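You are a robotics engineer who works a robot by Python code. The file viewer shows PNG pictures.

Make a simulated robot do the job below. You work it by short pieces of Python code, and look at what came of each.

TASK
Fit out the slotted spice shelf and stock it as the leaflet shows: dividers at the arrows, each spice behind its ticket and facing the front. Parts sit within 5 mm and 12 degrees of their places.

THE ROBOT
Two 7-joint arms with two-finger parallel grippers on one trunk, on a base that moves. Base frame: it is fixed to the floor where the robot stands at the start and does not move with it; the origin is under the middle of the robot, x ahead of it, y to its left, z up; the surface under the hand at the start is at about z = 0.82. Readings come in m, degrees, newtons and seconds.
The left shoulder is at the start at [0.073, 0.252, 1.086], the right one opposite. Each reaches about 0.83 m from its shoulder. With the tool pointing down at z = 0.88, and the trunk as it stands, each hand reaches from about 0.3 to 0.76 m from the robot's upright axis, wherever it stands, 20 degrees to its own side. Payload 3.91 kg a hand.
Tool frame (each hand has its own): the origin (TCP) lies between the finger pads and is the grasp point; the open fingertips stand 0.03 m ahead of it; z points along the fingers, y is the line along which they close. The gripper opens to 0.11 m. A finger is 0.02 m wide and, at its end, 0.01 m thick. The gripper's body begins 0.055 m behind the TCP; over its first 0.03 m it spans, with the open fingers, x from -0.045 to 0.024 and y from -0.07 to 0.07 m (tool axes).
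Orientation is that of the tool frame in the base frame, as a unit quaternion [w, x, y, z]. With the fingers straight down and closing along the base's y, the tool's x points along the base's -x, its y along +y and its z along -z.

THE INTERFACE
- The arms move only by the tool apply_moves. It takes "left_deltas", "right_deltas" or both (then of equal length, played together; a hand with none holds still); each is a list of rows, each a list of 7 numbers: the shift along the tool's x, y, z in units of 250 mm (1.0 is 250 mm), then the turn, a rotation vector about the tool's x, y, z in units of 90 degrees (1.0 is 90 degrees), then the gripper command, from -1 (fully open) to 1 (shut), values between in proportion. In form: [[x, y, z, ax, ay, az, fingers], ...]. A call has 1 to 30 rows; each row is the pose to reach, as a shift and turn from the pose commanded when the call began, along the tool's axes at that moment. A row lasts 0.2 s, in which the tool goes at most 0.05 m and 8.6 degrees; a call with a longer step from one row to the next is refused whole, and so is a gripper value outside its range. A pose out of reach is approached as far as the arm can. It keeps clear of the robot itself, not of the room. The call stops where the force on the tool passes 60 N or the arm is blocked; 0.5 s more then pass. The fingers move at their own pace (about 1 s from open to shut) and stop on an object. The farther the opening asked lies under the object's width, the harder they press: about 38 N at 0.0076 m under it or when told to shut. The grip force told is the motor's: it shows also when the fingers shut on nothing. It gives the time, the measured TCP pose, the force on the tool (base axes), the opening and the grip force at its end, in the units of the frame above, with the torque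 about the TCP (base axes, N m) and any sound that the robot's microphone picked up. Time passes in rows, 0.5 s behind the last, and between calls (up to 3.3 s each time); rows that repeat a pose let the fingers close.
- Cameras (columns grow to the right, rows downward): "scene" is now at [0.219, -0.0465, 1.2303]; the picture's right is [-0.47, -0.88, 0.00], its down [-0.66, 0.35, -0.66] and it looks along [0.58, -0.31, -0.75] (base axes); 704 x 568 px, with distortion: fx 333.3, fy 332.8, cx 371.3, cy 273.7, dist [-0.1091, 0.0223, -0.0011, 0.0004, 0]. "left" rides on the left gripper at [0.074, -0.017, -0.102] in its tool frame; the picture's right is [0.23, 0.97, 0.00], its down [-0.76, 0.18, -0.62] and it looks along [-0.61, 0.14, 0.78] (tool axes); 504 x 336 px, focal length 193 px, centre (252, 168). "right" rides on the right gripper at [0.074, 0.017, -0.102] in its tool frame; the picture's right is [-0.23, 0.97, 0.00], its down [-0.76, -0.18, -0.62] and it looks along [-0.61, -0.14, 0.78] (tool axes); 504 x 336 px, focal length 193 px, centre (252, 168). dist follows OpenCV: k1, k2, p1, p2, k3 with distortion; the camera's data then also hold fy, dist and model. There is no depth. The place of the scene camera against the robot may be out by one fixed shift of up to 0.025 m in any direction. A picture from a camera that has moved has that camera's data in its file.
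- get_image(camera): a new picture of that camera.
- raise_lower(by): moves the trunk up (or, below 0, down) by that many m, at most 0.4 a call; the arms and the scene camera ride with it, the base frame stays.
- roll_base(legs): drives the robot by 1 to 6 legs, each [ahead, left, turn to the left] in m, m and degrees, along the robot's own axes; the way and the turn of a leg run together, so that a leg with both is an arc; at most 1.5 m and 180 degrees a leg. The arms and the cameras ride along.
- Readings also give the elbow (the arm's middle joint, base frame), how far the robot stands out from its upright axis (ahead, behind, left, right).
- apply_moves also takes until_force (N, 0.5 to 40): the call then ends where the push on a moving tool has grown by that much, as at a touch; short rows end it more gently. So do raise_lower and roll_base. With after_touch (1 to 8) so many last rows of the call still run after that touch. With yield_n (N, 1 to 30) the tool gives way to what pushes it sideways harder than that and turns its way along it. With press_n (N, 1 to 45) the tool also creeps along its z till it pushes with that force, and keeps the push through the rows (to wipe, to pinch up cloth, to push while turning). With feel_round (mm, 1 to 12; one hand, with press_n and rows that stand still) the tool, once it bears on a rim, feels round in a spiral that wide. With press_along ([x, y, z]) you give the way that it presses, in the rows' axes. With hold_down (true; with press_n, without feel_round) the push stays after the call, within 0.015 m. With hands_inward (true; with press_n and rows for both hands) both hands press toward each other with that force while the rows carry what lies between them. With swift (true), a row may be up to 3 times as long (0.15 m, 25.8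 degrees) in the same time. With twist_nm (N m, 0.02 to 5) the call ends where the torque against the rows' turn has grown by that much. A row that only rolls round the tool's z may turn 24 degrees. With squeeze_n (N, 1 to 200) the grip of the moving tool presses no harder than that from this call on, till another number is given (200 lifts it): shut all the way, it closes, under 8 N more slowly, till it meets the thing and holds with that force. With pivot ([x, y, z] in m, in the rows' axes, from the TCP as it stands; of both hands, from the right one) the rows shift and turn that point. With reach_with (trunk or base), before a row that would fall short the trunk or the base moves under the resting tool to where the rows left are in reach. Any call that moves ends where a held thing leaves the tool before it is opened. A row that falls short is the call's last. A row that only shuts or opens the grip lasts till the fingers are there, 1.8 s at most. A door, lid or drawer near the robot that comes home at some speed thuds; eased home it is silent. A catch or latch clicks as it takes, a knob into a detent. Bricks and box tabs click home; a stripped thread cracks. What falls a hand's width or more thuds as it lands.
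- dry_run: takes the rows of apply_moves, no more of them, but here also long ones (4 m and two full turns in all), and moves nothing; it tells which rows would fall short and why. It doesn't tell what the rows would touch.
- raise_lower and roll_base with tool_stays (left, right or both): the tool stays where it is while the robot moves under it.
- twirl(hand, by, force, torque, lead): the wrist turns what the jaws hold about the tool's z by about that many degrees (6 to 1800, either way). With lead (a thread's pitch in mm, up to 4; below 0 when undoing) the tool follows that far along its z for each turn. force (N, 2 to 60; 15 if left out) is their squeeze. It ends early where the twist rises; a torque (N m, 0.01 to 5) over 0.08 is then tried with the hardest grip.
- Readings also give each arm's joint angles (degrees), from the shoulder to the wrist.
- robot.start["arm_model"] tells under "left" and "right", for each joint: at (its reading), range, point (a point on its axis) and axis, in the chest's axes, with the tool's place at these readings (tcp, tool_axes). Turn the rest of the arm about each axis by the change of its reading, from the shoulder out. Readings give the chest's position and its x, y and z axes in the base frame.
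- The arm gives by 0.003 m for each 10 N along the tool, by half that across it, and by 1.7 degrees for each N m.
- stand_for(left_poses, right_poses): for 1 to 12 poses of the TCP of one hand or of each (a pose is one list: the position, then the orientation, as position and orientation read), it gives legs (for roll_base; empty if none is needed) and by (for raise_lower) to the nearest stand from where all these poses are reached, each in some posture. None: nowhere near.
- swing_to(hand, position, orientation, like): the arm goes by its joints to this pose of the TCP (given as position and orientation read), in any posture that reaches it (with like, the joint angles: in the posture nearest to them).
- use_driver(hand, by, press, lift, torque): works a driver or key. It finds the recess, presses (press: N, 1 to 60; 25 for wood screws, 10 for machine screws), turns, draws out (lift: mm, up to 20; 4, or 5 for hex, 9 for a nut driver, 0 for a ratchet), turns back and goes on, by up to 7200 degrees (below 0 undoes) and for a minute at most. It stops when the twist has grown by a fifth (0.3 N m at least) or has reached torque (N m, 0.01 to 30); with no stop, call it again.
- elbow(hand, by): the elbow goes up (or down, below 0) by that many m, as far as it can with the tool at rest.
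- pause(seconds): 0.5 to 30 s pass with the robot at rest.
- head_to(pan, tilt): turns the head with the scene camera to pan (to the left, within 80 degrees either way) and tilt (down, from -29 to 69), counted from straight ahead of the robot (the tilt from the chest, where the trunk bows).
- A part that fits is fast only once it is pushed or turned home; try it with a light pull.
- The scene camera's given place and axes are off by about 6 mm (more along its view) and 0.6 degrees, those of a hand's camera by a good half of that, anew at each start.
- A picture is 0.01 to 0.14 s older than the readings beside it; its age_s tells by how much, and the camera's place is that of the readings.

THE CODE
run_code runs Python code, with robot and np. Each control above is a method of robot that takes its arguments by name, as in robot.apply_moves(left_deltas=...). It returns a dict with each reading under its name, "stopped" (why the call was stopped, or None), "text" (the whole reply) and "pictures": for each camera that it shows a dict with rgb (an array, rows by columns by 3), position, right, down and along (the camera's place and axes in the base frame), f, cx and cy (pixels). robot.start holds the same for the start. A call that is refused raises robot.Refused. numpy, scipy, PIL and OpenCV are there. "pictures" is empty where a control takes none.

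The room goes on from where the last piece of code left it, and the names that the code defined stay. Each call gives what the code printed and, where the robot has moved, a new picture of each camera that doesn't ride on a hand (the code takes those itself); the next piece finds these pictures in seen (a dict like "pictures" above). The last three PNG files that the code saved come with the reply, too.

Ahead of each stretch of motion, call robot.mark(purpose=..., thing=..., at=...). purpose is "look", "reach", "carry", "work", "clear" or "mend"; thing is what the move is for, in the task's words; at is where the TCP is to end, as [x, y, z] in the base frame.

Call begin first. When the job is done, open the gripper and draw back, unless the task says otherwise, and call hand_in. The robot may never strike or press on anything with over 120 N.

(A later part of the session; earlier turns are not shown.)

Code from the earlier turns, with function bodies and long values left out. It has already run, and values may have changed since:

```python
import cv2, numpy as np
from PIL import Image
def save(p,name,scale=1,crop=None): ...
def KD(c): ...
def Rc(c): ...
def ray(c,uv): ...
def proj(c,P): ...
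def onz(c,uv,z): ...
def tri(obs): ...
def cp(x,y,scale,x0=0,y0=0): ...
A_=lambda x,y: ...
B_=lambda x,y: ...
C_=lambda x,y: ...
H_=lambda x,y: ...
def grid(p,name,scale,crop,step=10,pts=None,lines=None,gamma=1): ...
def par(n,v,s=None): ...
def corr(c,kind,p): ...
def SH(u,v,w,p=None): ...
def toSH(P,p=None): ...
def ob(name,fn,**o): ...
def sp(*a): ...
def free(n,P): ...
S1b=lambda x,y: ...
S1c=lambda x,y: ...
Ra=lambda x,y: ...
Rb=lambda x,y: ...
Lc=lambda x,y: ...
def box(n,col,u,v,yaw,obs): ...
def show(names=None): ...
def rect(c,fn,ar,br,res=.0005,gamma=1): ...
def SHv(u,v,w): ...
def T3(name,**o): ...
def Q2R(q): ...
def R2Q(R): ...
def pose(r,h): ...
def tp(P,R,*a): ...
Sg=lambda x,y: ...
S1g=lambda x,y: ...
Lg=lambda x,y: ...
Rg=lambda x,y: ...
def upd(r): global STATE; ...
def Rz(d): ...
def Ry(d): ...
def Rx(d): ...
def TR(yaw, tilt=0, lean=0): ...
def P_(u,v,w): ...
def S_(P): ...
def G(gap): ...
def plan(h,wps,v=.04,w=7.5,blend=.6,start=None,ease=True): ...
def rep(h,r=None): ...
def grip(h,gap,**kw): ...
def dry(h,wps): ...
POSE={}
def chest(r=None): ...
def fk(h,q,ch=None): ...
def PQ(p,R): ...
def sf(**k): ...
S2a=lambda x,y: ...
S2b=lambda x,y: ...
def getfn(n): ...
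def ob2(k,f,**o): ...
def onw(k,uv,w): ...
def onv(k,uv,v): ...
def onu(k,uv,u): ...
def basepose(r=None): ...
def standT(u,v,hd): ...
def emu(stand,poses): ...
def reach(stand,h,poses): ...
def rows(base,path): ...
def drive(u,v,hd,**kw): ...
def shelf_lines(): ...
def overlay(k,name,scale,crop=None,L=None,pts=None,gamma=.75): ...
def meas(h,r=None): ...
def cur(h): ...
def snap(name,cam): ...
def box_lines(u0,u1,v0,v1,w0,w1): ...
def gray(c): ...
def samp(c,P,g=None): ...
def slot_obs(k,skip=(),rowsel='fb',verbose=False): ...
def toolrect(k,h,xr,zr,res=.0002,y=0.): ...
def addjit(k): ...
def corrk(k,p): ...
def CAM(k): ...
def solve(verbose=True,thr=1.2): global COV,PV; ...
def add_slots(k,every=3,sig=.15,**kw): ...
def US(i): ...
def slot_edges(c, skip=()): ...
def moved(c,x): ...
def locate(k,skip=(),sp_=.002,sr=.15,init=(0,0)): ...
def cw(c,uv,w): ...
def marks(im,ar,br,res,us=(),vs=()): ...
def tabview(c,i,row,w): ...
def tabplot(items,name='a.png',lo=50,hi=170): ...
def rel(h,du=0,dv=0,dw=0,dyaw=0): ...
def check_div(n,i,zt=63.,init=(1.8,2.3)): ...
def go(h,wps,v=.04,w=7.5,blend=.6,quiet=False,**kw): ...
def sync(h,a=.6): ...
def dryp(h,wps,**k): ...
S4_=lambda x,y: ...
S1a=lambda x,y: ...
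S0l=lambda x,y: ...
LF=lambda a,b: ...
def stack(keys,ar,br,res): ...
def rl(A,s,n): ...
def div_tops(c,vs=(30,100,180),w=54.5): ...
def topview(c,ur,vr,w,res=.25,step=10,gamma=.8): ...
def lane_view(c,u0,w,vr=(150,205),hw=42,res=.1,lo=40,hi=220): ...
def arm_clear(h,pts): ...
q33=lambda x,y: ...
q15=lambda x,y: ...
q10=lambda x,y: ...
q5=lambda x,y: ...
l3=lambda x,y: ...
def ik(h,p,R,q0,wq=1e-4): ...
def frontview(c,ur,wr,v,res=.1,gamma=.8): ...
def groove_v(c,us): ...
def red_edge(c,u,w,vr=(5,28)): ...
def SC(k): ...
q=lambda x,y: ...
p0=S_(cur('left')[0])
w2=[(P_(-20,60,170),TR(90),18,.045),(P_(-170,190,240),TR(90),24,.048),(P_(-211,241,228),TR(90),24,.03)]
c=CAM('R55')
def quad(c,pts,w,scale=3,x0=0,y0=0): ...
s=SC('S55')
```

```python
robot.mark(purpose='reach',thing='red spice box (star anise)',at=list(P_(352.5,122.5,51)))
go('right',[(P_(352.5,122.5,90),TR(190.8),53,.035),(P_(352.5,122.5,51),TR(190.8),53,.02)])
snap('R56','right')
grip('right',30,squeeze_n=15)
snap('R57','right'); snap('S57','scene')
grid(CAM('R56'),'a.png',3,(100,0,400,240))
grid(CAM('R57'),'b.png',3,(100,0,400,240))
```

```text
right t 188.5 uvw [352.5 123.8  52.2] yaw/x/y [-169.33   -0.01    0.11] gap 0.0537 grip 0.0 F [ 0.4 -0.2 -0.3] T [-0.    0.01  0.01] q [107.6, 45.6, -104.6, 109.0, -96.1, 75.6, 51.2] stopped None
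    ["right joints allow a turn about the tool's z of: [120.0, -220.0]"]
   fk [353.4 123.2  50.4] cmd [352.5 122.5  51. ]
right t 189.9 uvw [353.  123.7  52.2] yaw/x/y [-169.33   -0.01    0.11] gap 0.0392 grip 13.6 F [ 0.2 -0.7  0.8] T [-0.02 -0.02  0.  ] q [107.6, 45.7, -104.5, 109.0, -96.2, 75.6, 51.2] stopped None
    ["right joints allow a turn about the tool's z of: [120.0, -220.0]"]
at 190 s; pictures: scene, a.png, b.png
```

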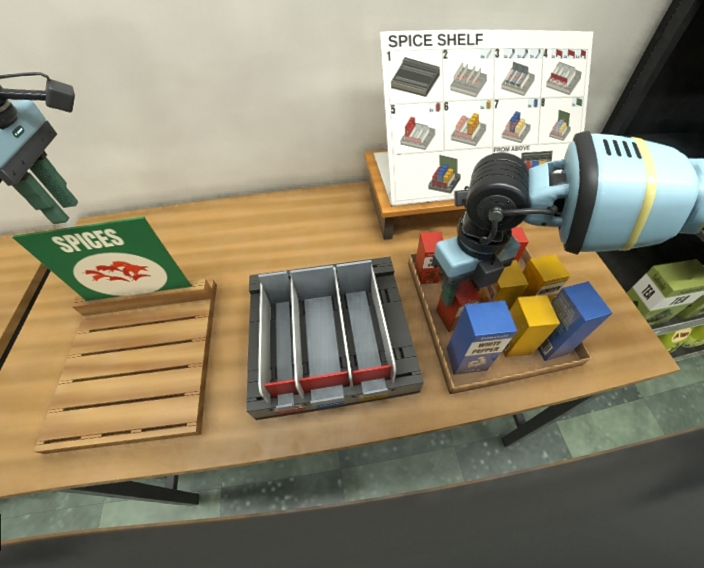

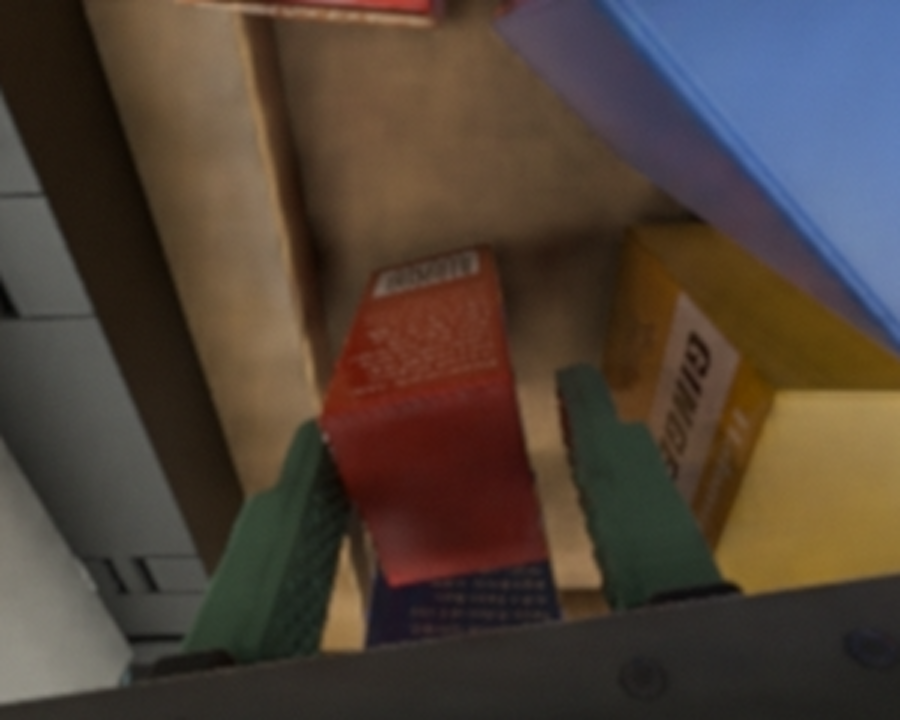

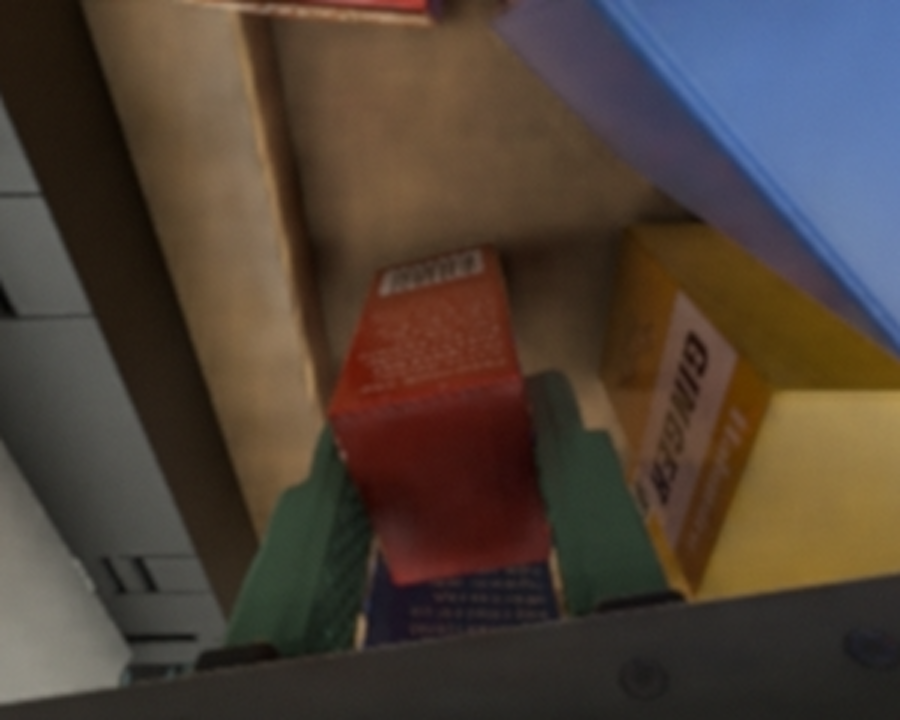

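```python
def inhand(k,pts,z,h='right',scale=3,x0=100,y0=0):
    c=CAM(k); p,R=POSE[k][h]; out=[]
    for x,y in pts:
        uv=cp(x,y,scale,x0,y0); A=np.array(c['position']); B=onz(c,uv,A[2]-.1); a=R.T@(A-p); b=R.T@(B-p); t=(z/1000-a[2])/(b[2]-a[2]); out.append((a+t*(b-a))*1000)
    return np.round(np.array(out),1)
for z in (2,4,6): 
    q=inhand('R57',[(333,412),(522,376),(548,560),(395,584)],z); print(z,q[:,:2].tolist(),q.mean(0))
for z in (93,96,99): print(z,inhand('R57',[(378,268),(493,247)],z).tolist())
wps=[(P_(352.5,122.5,62),TR(190.8),None,.012),(P_(348,121,120),TR(190),None,.04),(P_(290,105,178),TR(187),None,.045),(P_(110,52,178),TR(180),None,.048),(P_(57.7,44.5,157),TR(180),None,.025)]
print(dryp('right',wps)['text'][:300])
```

```text
2 [[21.1, -17.4], [20.5, 20.9], [-29.7, 19.8], [-29.5, -19.3]] [-4.4  1.   2. ]
4 [[20.1, -18.1], [19.5, 21.0], [-31.7, 19.8], [-31.5, -20.1]] [-5.9   0.65  4.  ]
6 [[19.1, -18.8], [18.5, 21.0], [-33.7, 19.8], [-33.5, -20.8]] [-7.4  0.3  6. ]
93 [[22.2, -17.3, 93.0], [20.4, 20.0, 93.0]]
96 [[21.4, -17.9, 96.0], [19.5, 20.0, 96.0]]
99 [[20.6, -18.5, 99.0], [18.7, 20.0, 99.0]]
12 rows: every row is in reach
every row is in reach
at 190 s; pictures: scene
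```

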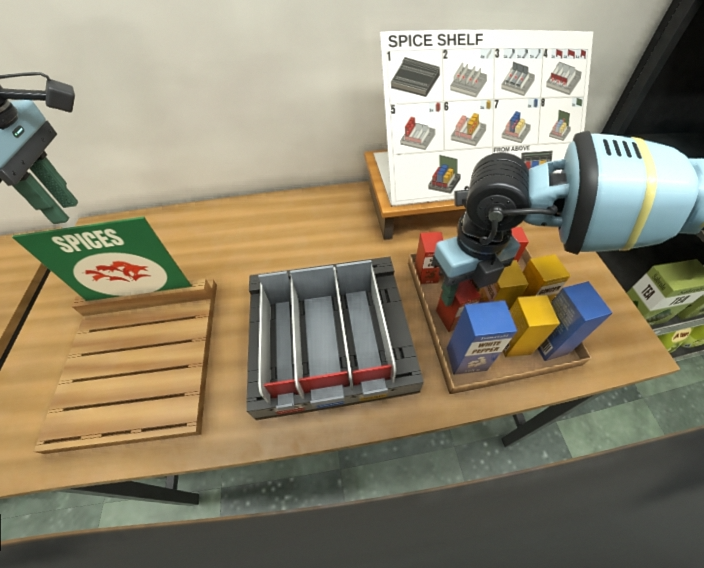

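```python
wps[-1]=(P_(57.7,46,157),TR(180),None,.025)
robot.mark(purpose='carry',thing='red spice box (star anise)',at=list(P_(57.7,46,98)))
go('right',wps)
snap('R58','right'); snap('S58','scene')
grid(CAM('R58'),'a.png',3,(100,0,400,240))
grid(CAM('S58'),'b.png',6,(220,260,380,430))
Image.fromarray(frontview(SC('S58'),(0,120),(-10,160),19,res=.16)).save('c.png')
```

```text
right t 192.7 uvw [ 55.6  47.2 160.1] yaw/x/y [-179.96   -0.13    0.09] gap 0.0392 grip 13.3 F [-0.3 -0.6  0. ] T [ 0.03  0.02 -0.06] q [119.8, 1.1, -96.4, 99.4, -80.9, 82.2, 94.9] stopped None
    ["right joints allow a turn about the tool's z of: [80.0, -260.0]"]
   fk [ 55.8  47.3 159.9] cmd [ 57.7  46.  157. ]
at 193 s; pictures: scene, a.png, b.png, c.png
```

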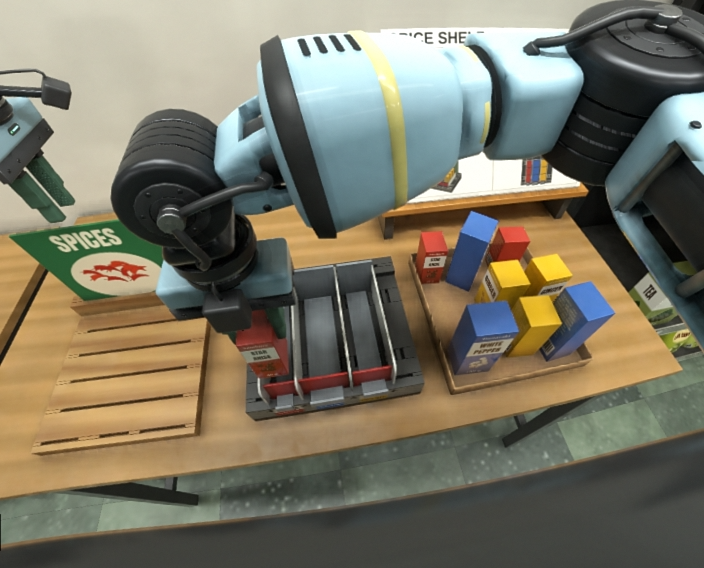

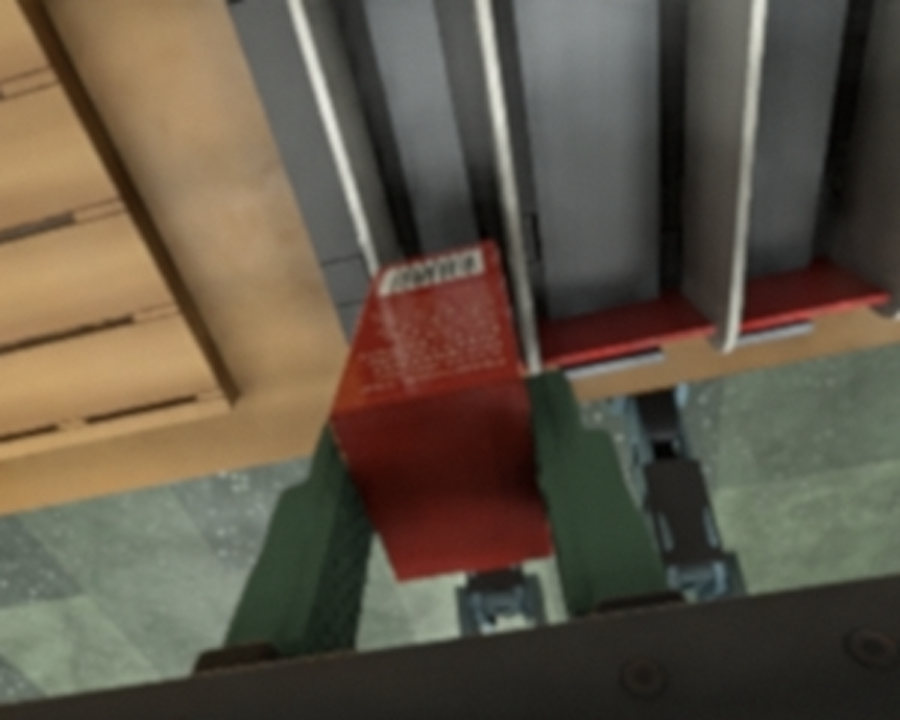

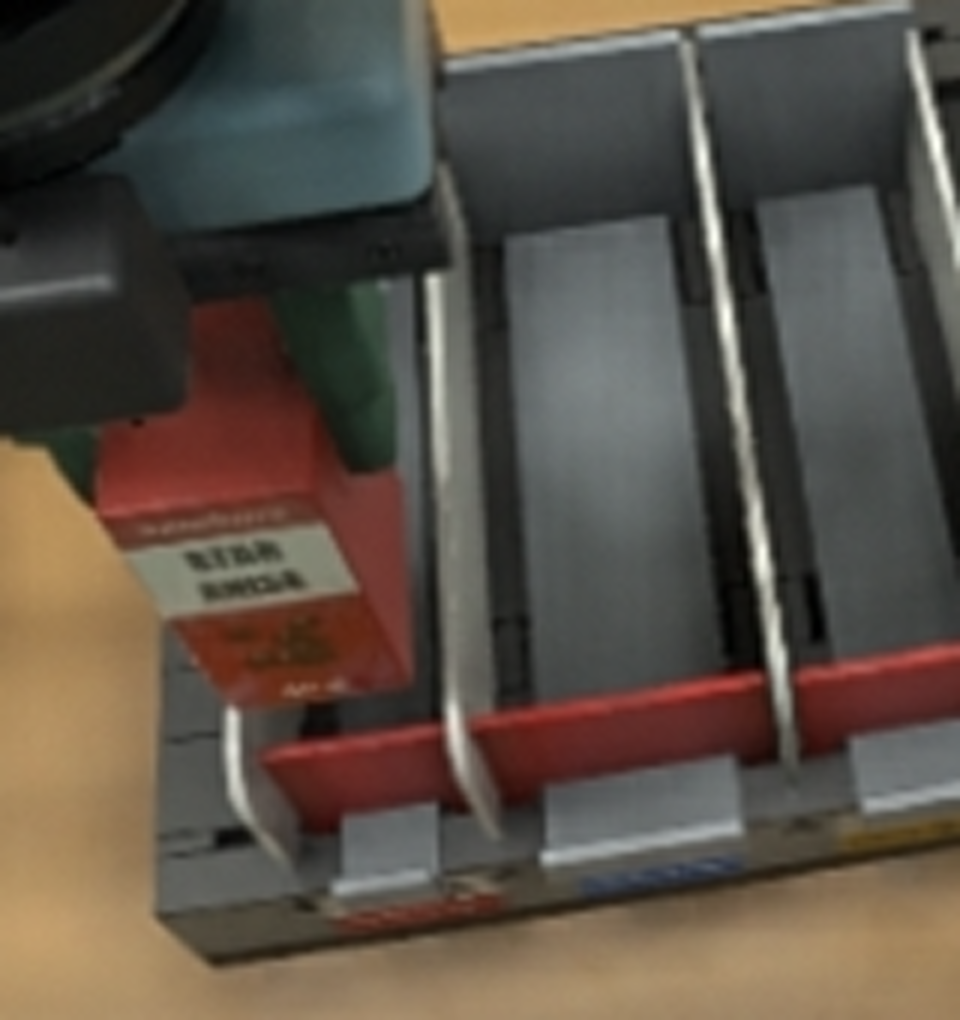

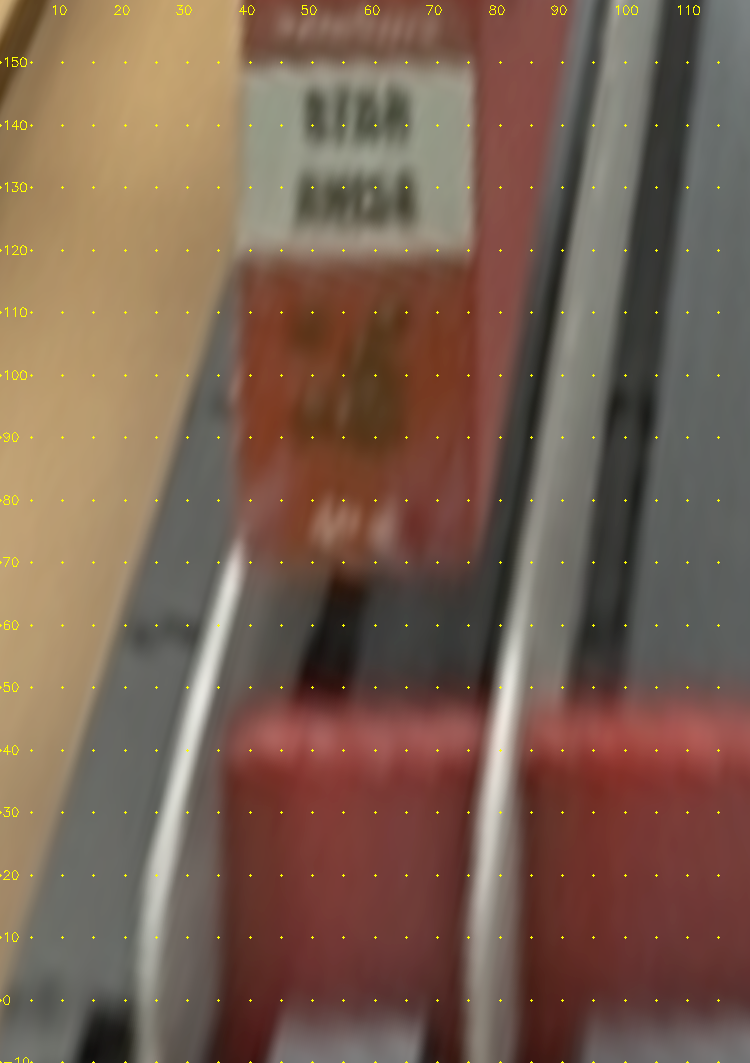

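```python
c=CAM('R58'); W=S_(POSE['R58']['right'][0])[2]; print(W)
f=lambda x,y,w:cw(c,cp(x,y,3,100,0),w)
for wb in (W-94,W-96,W-98): print('back bottom',f(379,267,wb),f(495,241,wb))
print('top',f(333,412,W-4),f(522,376,W-4),f(552,556,W-4),f(398,581,W-4))
for w in (43,45,47): print('plate top',f(550,360,w),f(710,331,w),f(745,326,w),f(885,300,w))
print('plate base',f(560,318,3),f(660,298,3),f(755,277,3),f(810,265,3))
print('div',f(375,270,54.5),f(297,5,54.5),f(533,355,54.5),f(482,5,54.5),f(735,330,54.5))
print('finger tip',inhand('R58',[(528,378),(568,374)],30))
s=SC('S58'); g=lambda x,y,w:cw(s,cp(x,y,6,220,260),w)
for wb in (W-94,W-96,W-98): print('front bottom',g(233,706,wb),g(412,685,wb))
print('front top',g(98,516,W-4),g(315,492,W-4))
for w in (43,45,47): print('plate top back edge',g(275,747,w),g(435,724,w),g(600,697,w))
```

```text
160.0
back bottom [38.6 68.7 66. ] [76.7 68.3 66. ]
back bottom [38.2 68.2 64. ] [76.7 67.8 64. ]
back bottom [37.8 67.6 62. ] [76.7 67.3 62. ]
top [ 37.7  66.4 156. ] [ 76.8  66.  156. ] [ 76.9  15.8 156. ] [ 36.9  15.6 156. ]
plate top [90.6 13.3 43. ] [152.8  11.8  43. ] [165.9  11.   43. ] [216.5  10.   43. ]
plate top [90.4 14.3 45. ] [152.1  12.8  45. ] [165.1  12.   45. ] [215.2  11.   45. ]
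plate top [90.3 15.3 47. ] [151.4  13.8  47. ] [164.3  13.   47. ] [213.9  12.   47. ]
plate base [100.2  13.2   3. ] [144.6  12.7   3. ] [184.9  13.    3. ] [207.5  13.1   3. ]
div [34.7 65.  54.5] [ 35.1 135.8  54.5] [83.7 22.3 54.5] [ 83.9 125.1  54.5] [157.7  15.9  54.5]
finger tip [[ 4.7 23.  30. ]
 [ 3.6 32.7 30. ]]
front bottom [36.8 21.7 66. ] [75.4 20.5 66. ]
front bottom [36.3 22.6 64. ] [75.1 21.4 64. ]
front bottom [35.7 23.4 62. ] [74.7 22.2 62. ]
front top [ 36.5  23.2 156. ] [ 75.5  21.9 156. ]
plate top back edge [40.1 20.3 43. ] [76.1 20.1 43. ] [113.4  20.5  43. ]
plate top back edge [40.6 19.5 45. ] [76.4 19.3 45. ] [113.6  19.7  45. ]
plate top back edge [41.1 18.7 47. ] [76.8 18.5 47. ] [113.8  18.9  47. ]
at 193 s; pictures: none, as the robot has not moved
```

```python
go('right',[(*rel('right',1.5,0,-5),None,.004),(*rel('right',1.5,0,-28),None,.005),(*rel('right',1.5,-2,-52),None,.005),(*rel('right',1.5,-2,-68),None,.003)],until_force=4)
snap('R59','right'); snap('S59','scene')
grid(CAM('R59'),'a.png',3,(100,0,400,240))
grid(CAM('S59'),'b.png',6,(220,260,380,430))
```

```text
ended short by [ 0.5  1.1 11.2]
right t 196.4 uvw [ 60.2  45.3 100.3] yaw/x/y [-179.83   -0.13    0.09] gap 0.0392 grip 14.0 F [ 1.1 -0.7  0.1] T [ 0.03 -0.01  0.01] q [114.6, 0.8, -101.6, 100.1, -87.1, 77.7, 96.1] stopped stopped in row 16 (right hand): the force on the tool changed by as much as was asked; the commanded pose now lies on the row's line, as far along as the tool got
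    ["right joints allow a turn about the tool's z of: [80.0, -260.0]", "stopped in row 16 (right hand): the force on the tool changed by as much as was asked; the commanded pose now lies on the row's line, as far along as the tool got"]
   fk [ 59.2  44.8 100.1] cmd [ 59.2  44.  100.2]
at 196 s; pictures: scene, a.png, b.png
```

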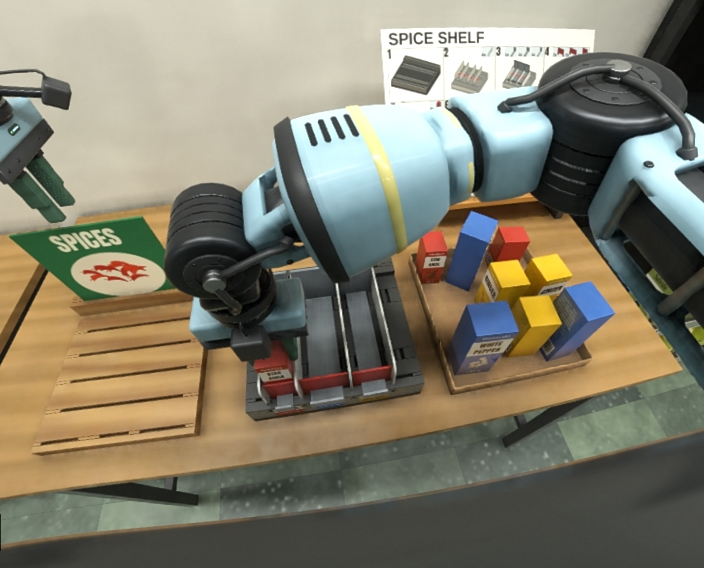

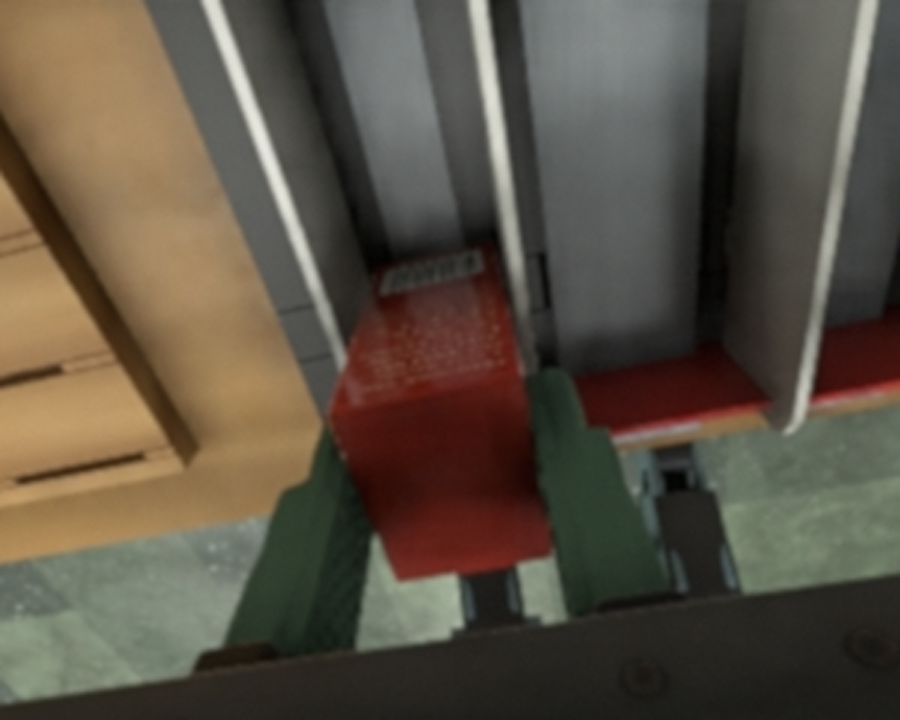

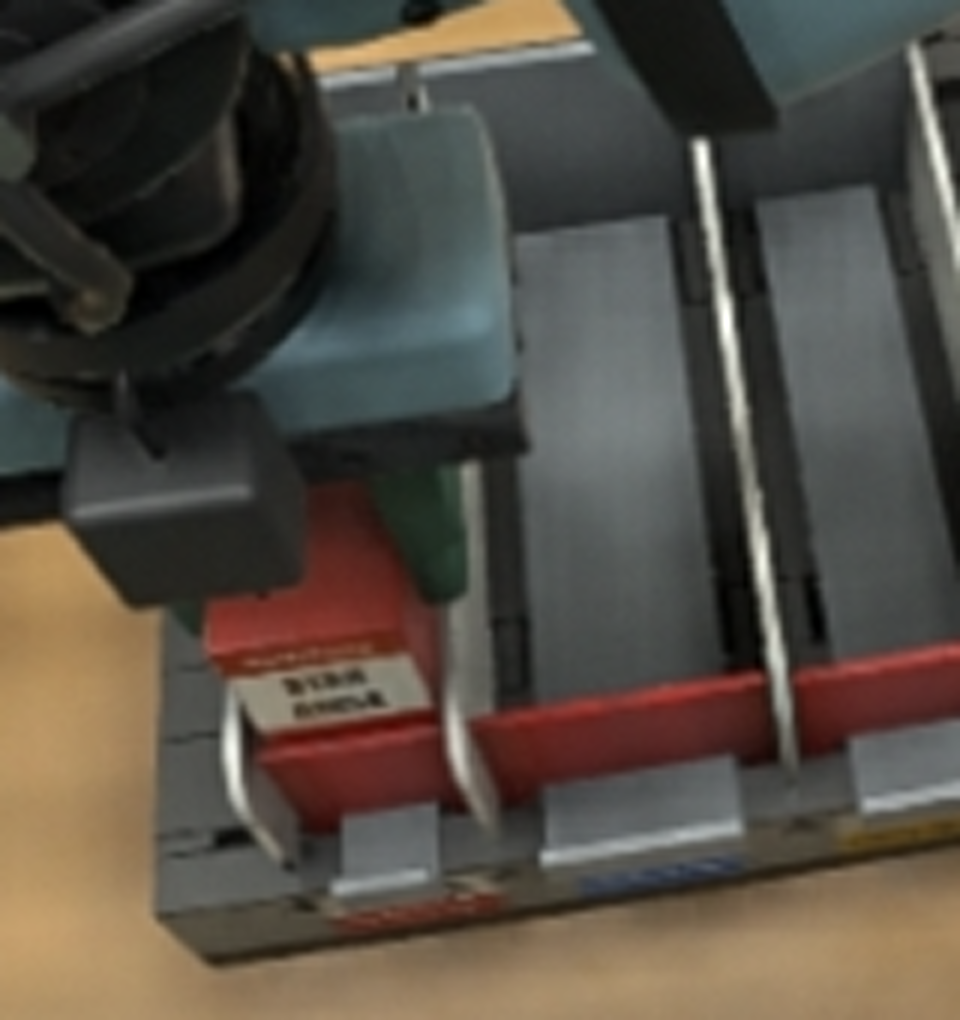

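```python
s=SC('S59'); g=lambda x,y,w:cw(s,cp(x,y,6,220,260),w)
print('front top',g(208,648,96),g(402,628,96))
c=CAM('R59'); f=lambda x,y,w:cw(c,cp(x,y,3,100,0),w)
print('back bottom',f(378,270,3),f(494,245,3)); print('top',f(333,412,96),f(522,376,96),f(552,556,96),f(398,581,96))
print('plate base',f(580,376,3),f(695,352,3)); print('div',f(340,355,54.5),f(212,5,54.5),f(525,340,54.5),f(478,5,54.5))
Image.fromarray(topview(s,(290,560),(-10,280),48,.27)).save('a.png')
Image.fromarray(topview(s,(290,560),(-10,280),94.7,.27)).save('b.png')
```

```text
front top [39.8 22.4 96. ] [79.3 20.6 96. ]
back bottom [41.  65.5  3. ] [79.9 64.8  3. ]
top [41.5 64.7 96. ] [80.9 64.2 96. ] [81.  13.9 96. ] [40.7 13.6 96. ]
plate base [103.   12.6   3. ] [144.5  13.1   3. ]
div [34.4 60.  54.5] [ 34.6 133.1  54.5] [83.7 53.4 54.5] [ 84.6 122.   54.5]
at 196 s; pictures: a.png, b.png
```

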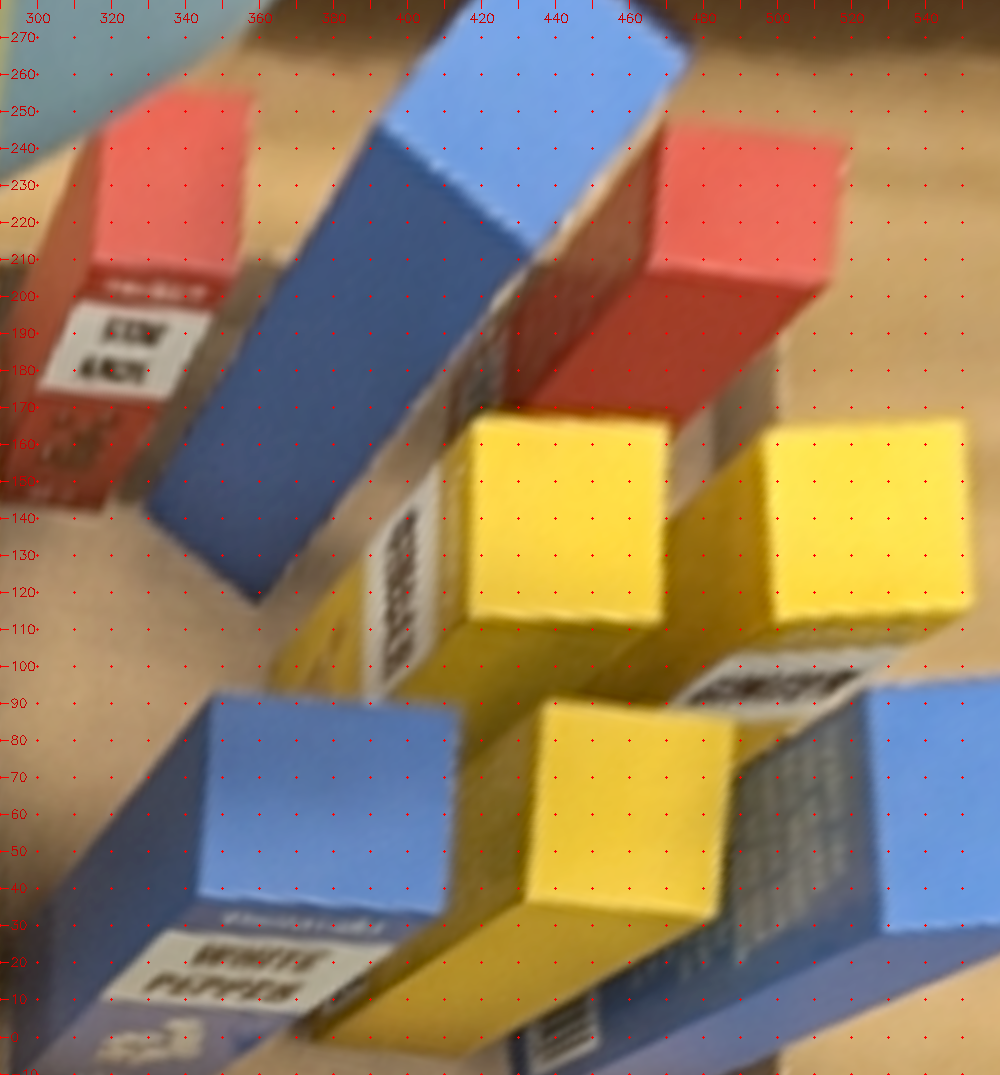

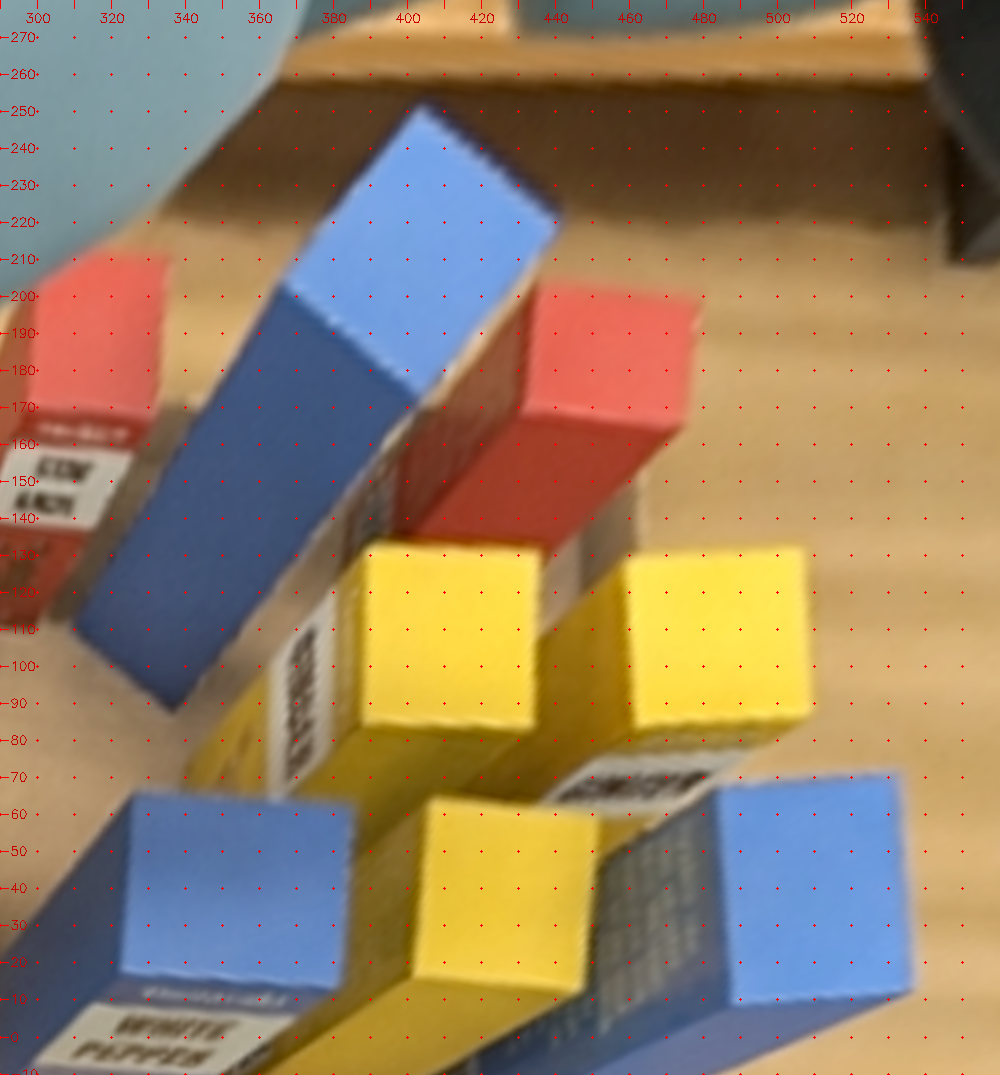

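```python
p0=S_(cur('right')[0])
w1=[(P_(p0[0],p0[1],137),TR(180),52,.025)]
w2=[(P_(180,130,160),TR(179),52,.048),(P_(325,235,150),TR(175.6),50,.048),(P_(337.5,241.7,128),TR(175.6),49,.025)]
print(dryp('right',w1+w2+[(P_(337.5,241.7,51),TR(175.6),49,.025)])['text'][:300])
robot.mark(purpose='clear',thing='red spice box (star anise)',at=list(P_(p0[0],p0[1],137)))
grip('right',51)
go('right',w1,quiet=True)
robot.mark(purpose='reach',thing='second red spice box',at=list(P_(337.5,241.7,51)))
go('right',w2)
snap('R60','right'); snap('S60','scene')
grid(CAM('R60'),'a.png',3,(100,0,400,240))
grid(CAM('S60'),'b.png',6,(230,250,430,420))
```

```text
14 rows: every row is in reach
every row is in reach
right t 196.9 uvw [59.2 43.8 99.5] yaw/x/y [-179.83   -0.13    0.09] gap 0.0514 grip 0.0 F [-0.3  0.1  0. ] T [ 0.01 -0.01  0.  ] q [114.6, 0.8, -101.6, 100.2, -87.1, 77.7, 96.3] stopped None
    ["right joints allow a turn about the tool's z of: [80.0, -260.0]"]
right t 200.5 uvw [339.1 242.8 129.9] yaw/x/y [175.86  -0.29  -0.29] gap 0.05 grip 0.1 F [ 0.  -0.7 -0.2] T [-0.01 -0.03 -0.02] q [114.0, 31.7, -99.8, 79.5, -84.5, 83.4, 49.2] stopped None
    ["right joints allow a turn about the tool's z of: [120.0, -220.0]"]
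   fk [340.5 242.7 129.7] cmd [337.5 241.7 128. ]
at 201 s; pictures: scene, a.png, b.png
```

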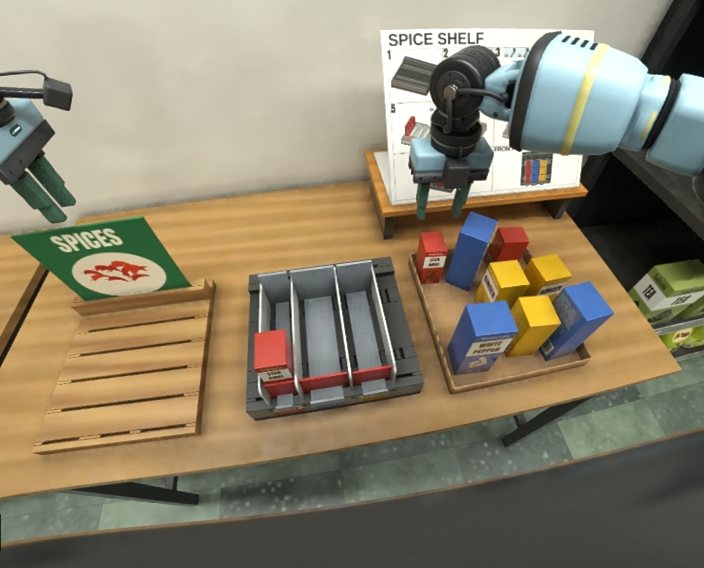

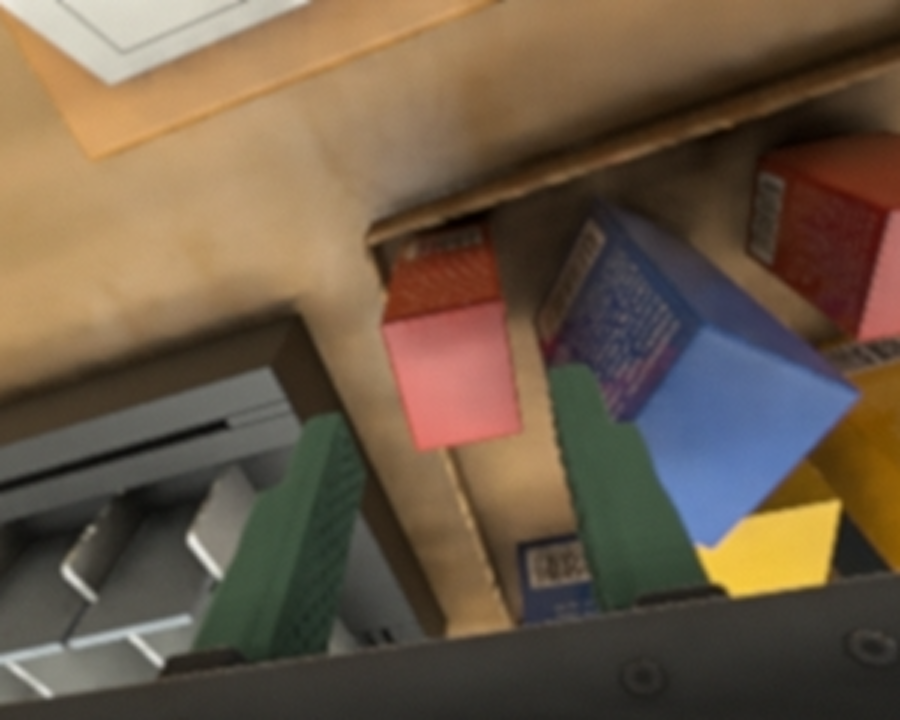

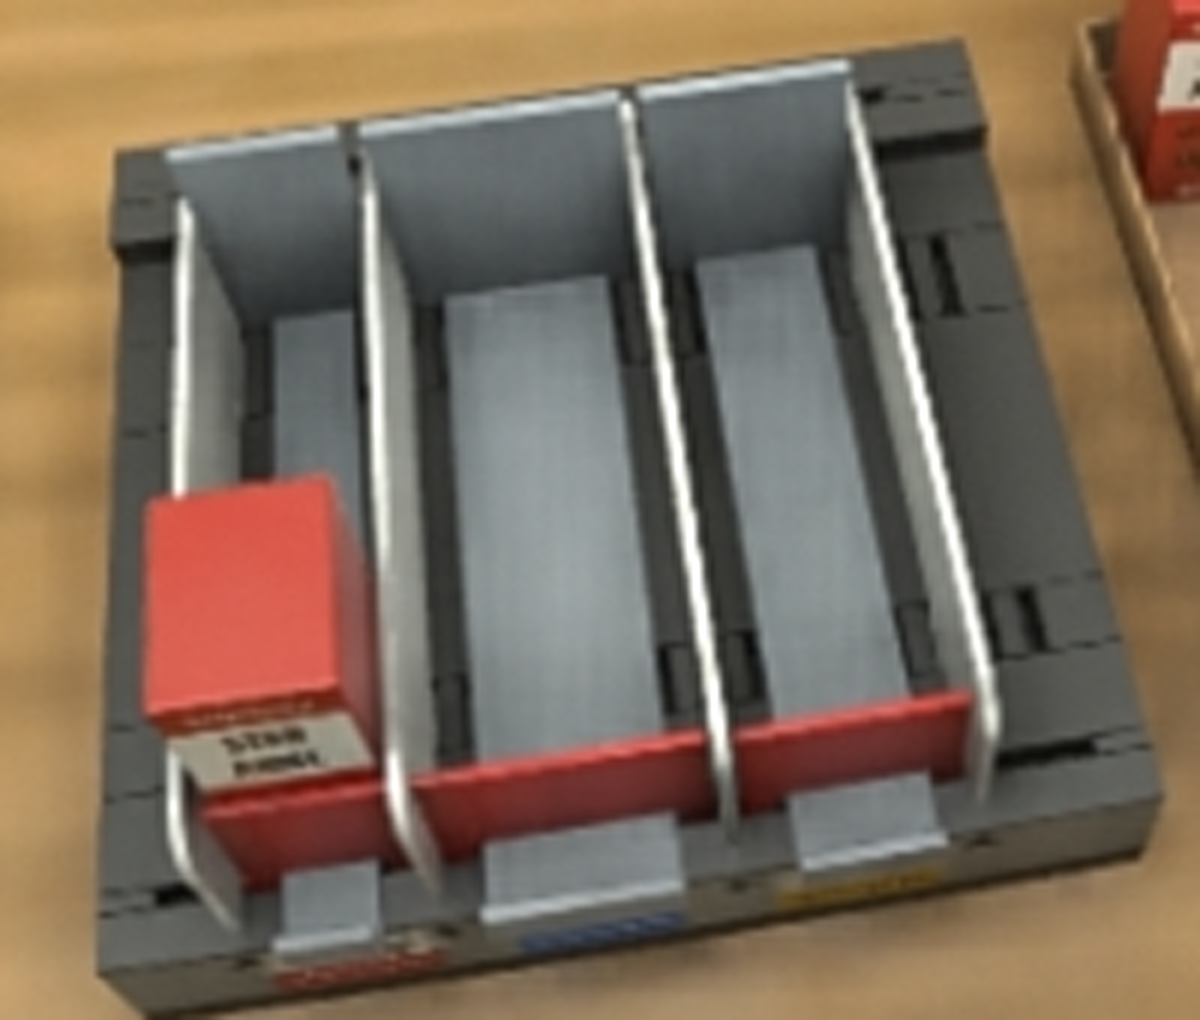

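```python
def RC(k):
    c=dict(CAM(k)); R=POSE[k]['right'][1]; c['position']=np.array(c['position'])+R@np.array([.005,-.0014,0]); return c
c=RC('R59'); f=lambda x,y,w:cw(c,cp(x,y,3,100,0),w); print('check div',f(340,355,54.5),f(525,340,54.5),'plate base',f(580,376,3))
c=RC('R60')
Q=quad(c,[(383,324),(503,299),(521,433),(418,450)],48,3,100,0)
f=lambda x,y,w:cw(c,cp(x,y,3,100,0),w)
print('B3',f(708,323,94.7),f(860,395,94.7),f(712,548,94.7),f(635,420,94.7))
s=SC('S60'); print('placed'); quad(s,[(148,502),(330,476),(338,686),(145,715)],96,6,230,250)
print('strip ends',cw(s,cp(312,314,6,230,250),3),cw(s,cp(525,286,6,230,250),3),cw(s,cp(755,254,6,230,250),3))
```

```text
check div [33.  65.  54.5] [82.3 58.4 54.5] plate base [101.6  17.6   3. ]
centre [336.8 231.2] sides [39.2, 50.0, 38.9, 49.5] ang [-5.0, -96.4, 174.2, 84.0]
B3 [405.8 251.1  94.7] [443.2 219.7  94.7] [404.9 174.3  94.7] [386.2 229.1  94.7]
placed
centre [58.2 45.4] sides [39.7, 49.3, 39.5, 49.5] ang [0.1, -89.8, -179.6, 90.5]
strip ends [ 56.8 177.9   3. ] [118.1 177.4   3. ] [185.2 177.3   3. ]
at 201 s; pictures: none, as the robot has not moved
```

```python
r=go('right',[(P_(336.6,241.2,110),TR(174.5),48,.005),(P_(336.6,241.2,51),TR(174.5),48,.005)],until_force=3)
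if not r['stopped']:
    grip('right',30,squeeze_n=15)
snap('R61','right'); grid(CAM('R61'),'a.png',3,(100,0,400,240))
```

```text
right t 204.3 uvw [337.1 241.8  51.5] yaw/x/y [174.33  -0.23   0.54] gap 0.0481 grip 0.0 F [ 0.1 -0.4 -0.2] T [0.03 0.04 0.01] q [108.0, 30.3, -103.7, 77.9, -88.3, 75.3, 50.9] stopped None
    ["right joints allow a turn about the tool's z of: [120.0, -220.0]"]
   fk [338.1 240.9  51.7] cmd [336.6 241.2  51. ]
right t 205.4 uvw [337.1 241.8  51.4] yaw/x/y [174.33  -0.23   0.54] gap 0.0391 grip 15.2 F [-0.4  0.4 -0.6] T [0.   0.   0.01] q [108.0, 30.3, -103.7, 77.9, -88.3, 75.4, 50.9] stopped None
    ["right joints allow a turn about the tool's z of: [120.0, -220.0]"]
at 205 s; pictures: scene, a.png
```

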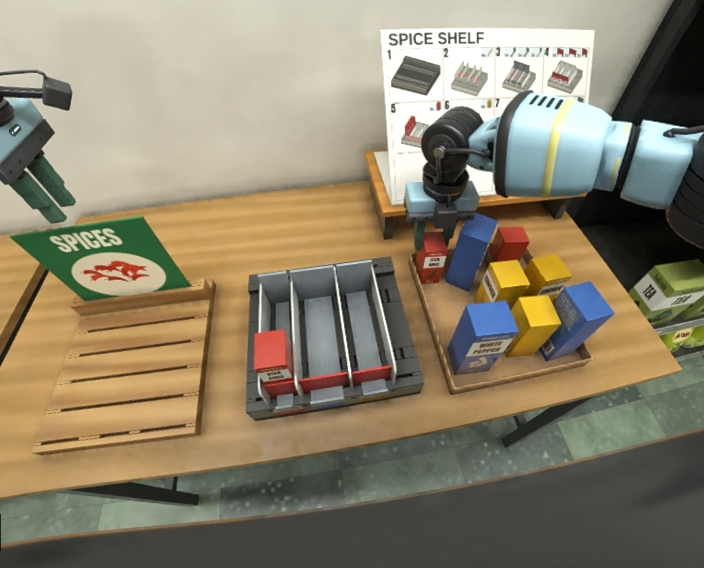

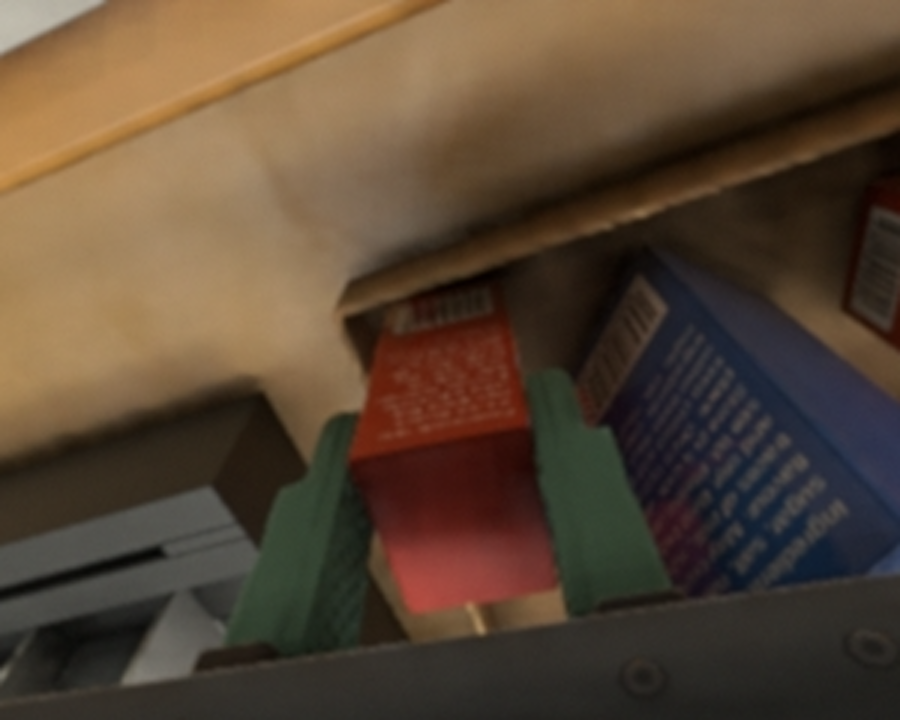

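```python
q=inhand('R61',[(352,458),(531,427),(558,588),(410,614)],3.5); print(q[:,:2].tolist(),q.mean(0))
ox=q.mean(0)[0]+5; print('offset x',ox)
p0=S_(cur('right')[0])
wps=[(P_(p0[0],p0[1],62),TR(174.5),None,.012),(P_(334,240,130),TR(174.5),None,.04),(P_(305,205,172),TR(176),None,.045),(P_(255,142,172),TR(179),None,.048),(P_(110,118,170),TR(180),None,.048),(P_(58,96.8+4-ox,160),TR(180),None,.022)]
r=dryp('right',wps); print(r['text'][:300])
if 'every row' in r['text']:
    robot.mark(purpose='carry',thing='second red spice box',at=list(P_(57.7,96.8-ox,100)))
    go('right',wps)
    snap('R62','right'); snap('S62','scene')
    grid(CAM('R62'),'a.png',3,(100,0,400,240))
    grid(CAM('S62'),'b.png',6,(220,230,380,400))
```

```text
[[9.3, -19.1], [8.5, 19.9], [-41.7, 20.1], [-43.0, -20.5]] [-16.725   0.1     3.5  ]
offset x -11.725000000000001
13 rows: every row is in reach
every row is in reach
right t 208.5 uvw [ 58.7 112.9 159.8] yaw/x/y [179.93  -0.23  -0.04] gap 0.0391 grip 14.7 F [ 0.   0.2 -0.2] T [-0.01 -0.03  0.01] q [118.2, 0.5, -97.2, 86.3, -80.6, 83.4, 82.5] stopped None
    ["right joints allow a turn about the tool's z of: [90.0, -250.0]"]
   fk [ 60.9 112.5 159.9] cmd [ 58.  112.5 160. ]
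at 208 s; pictures: scene, a.png, b.png
```

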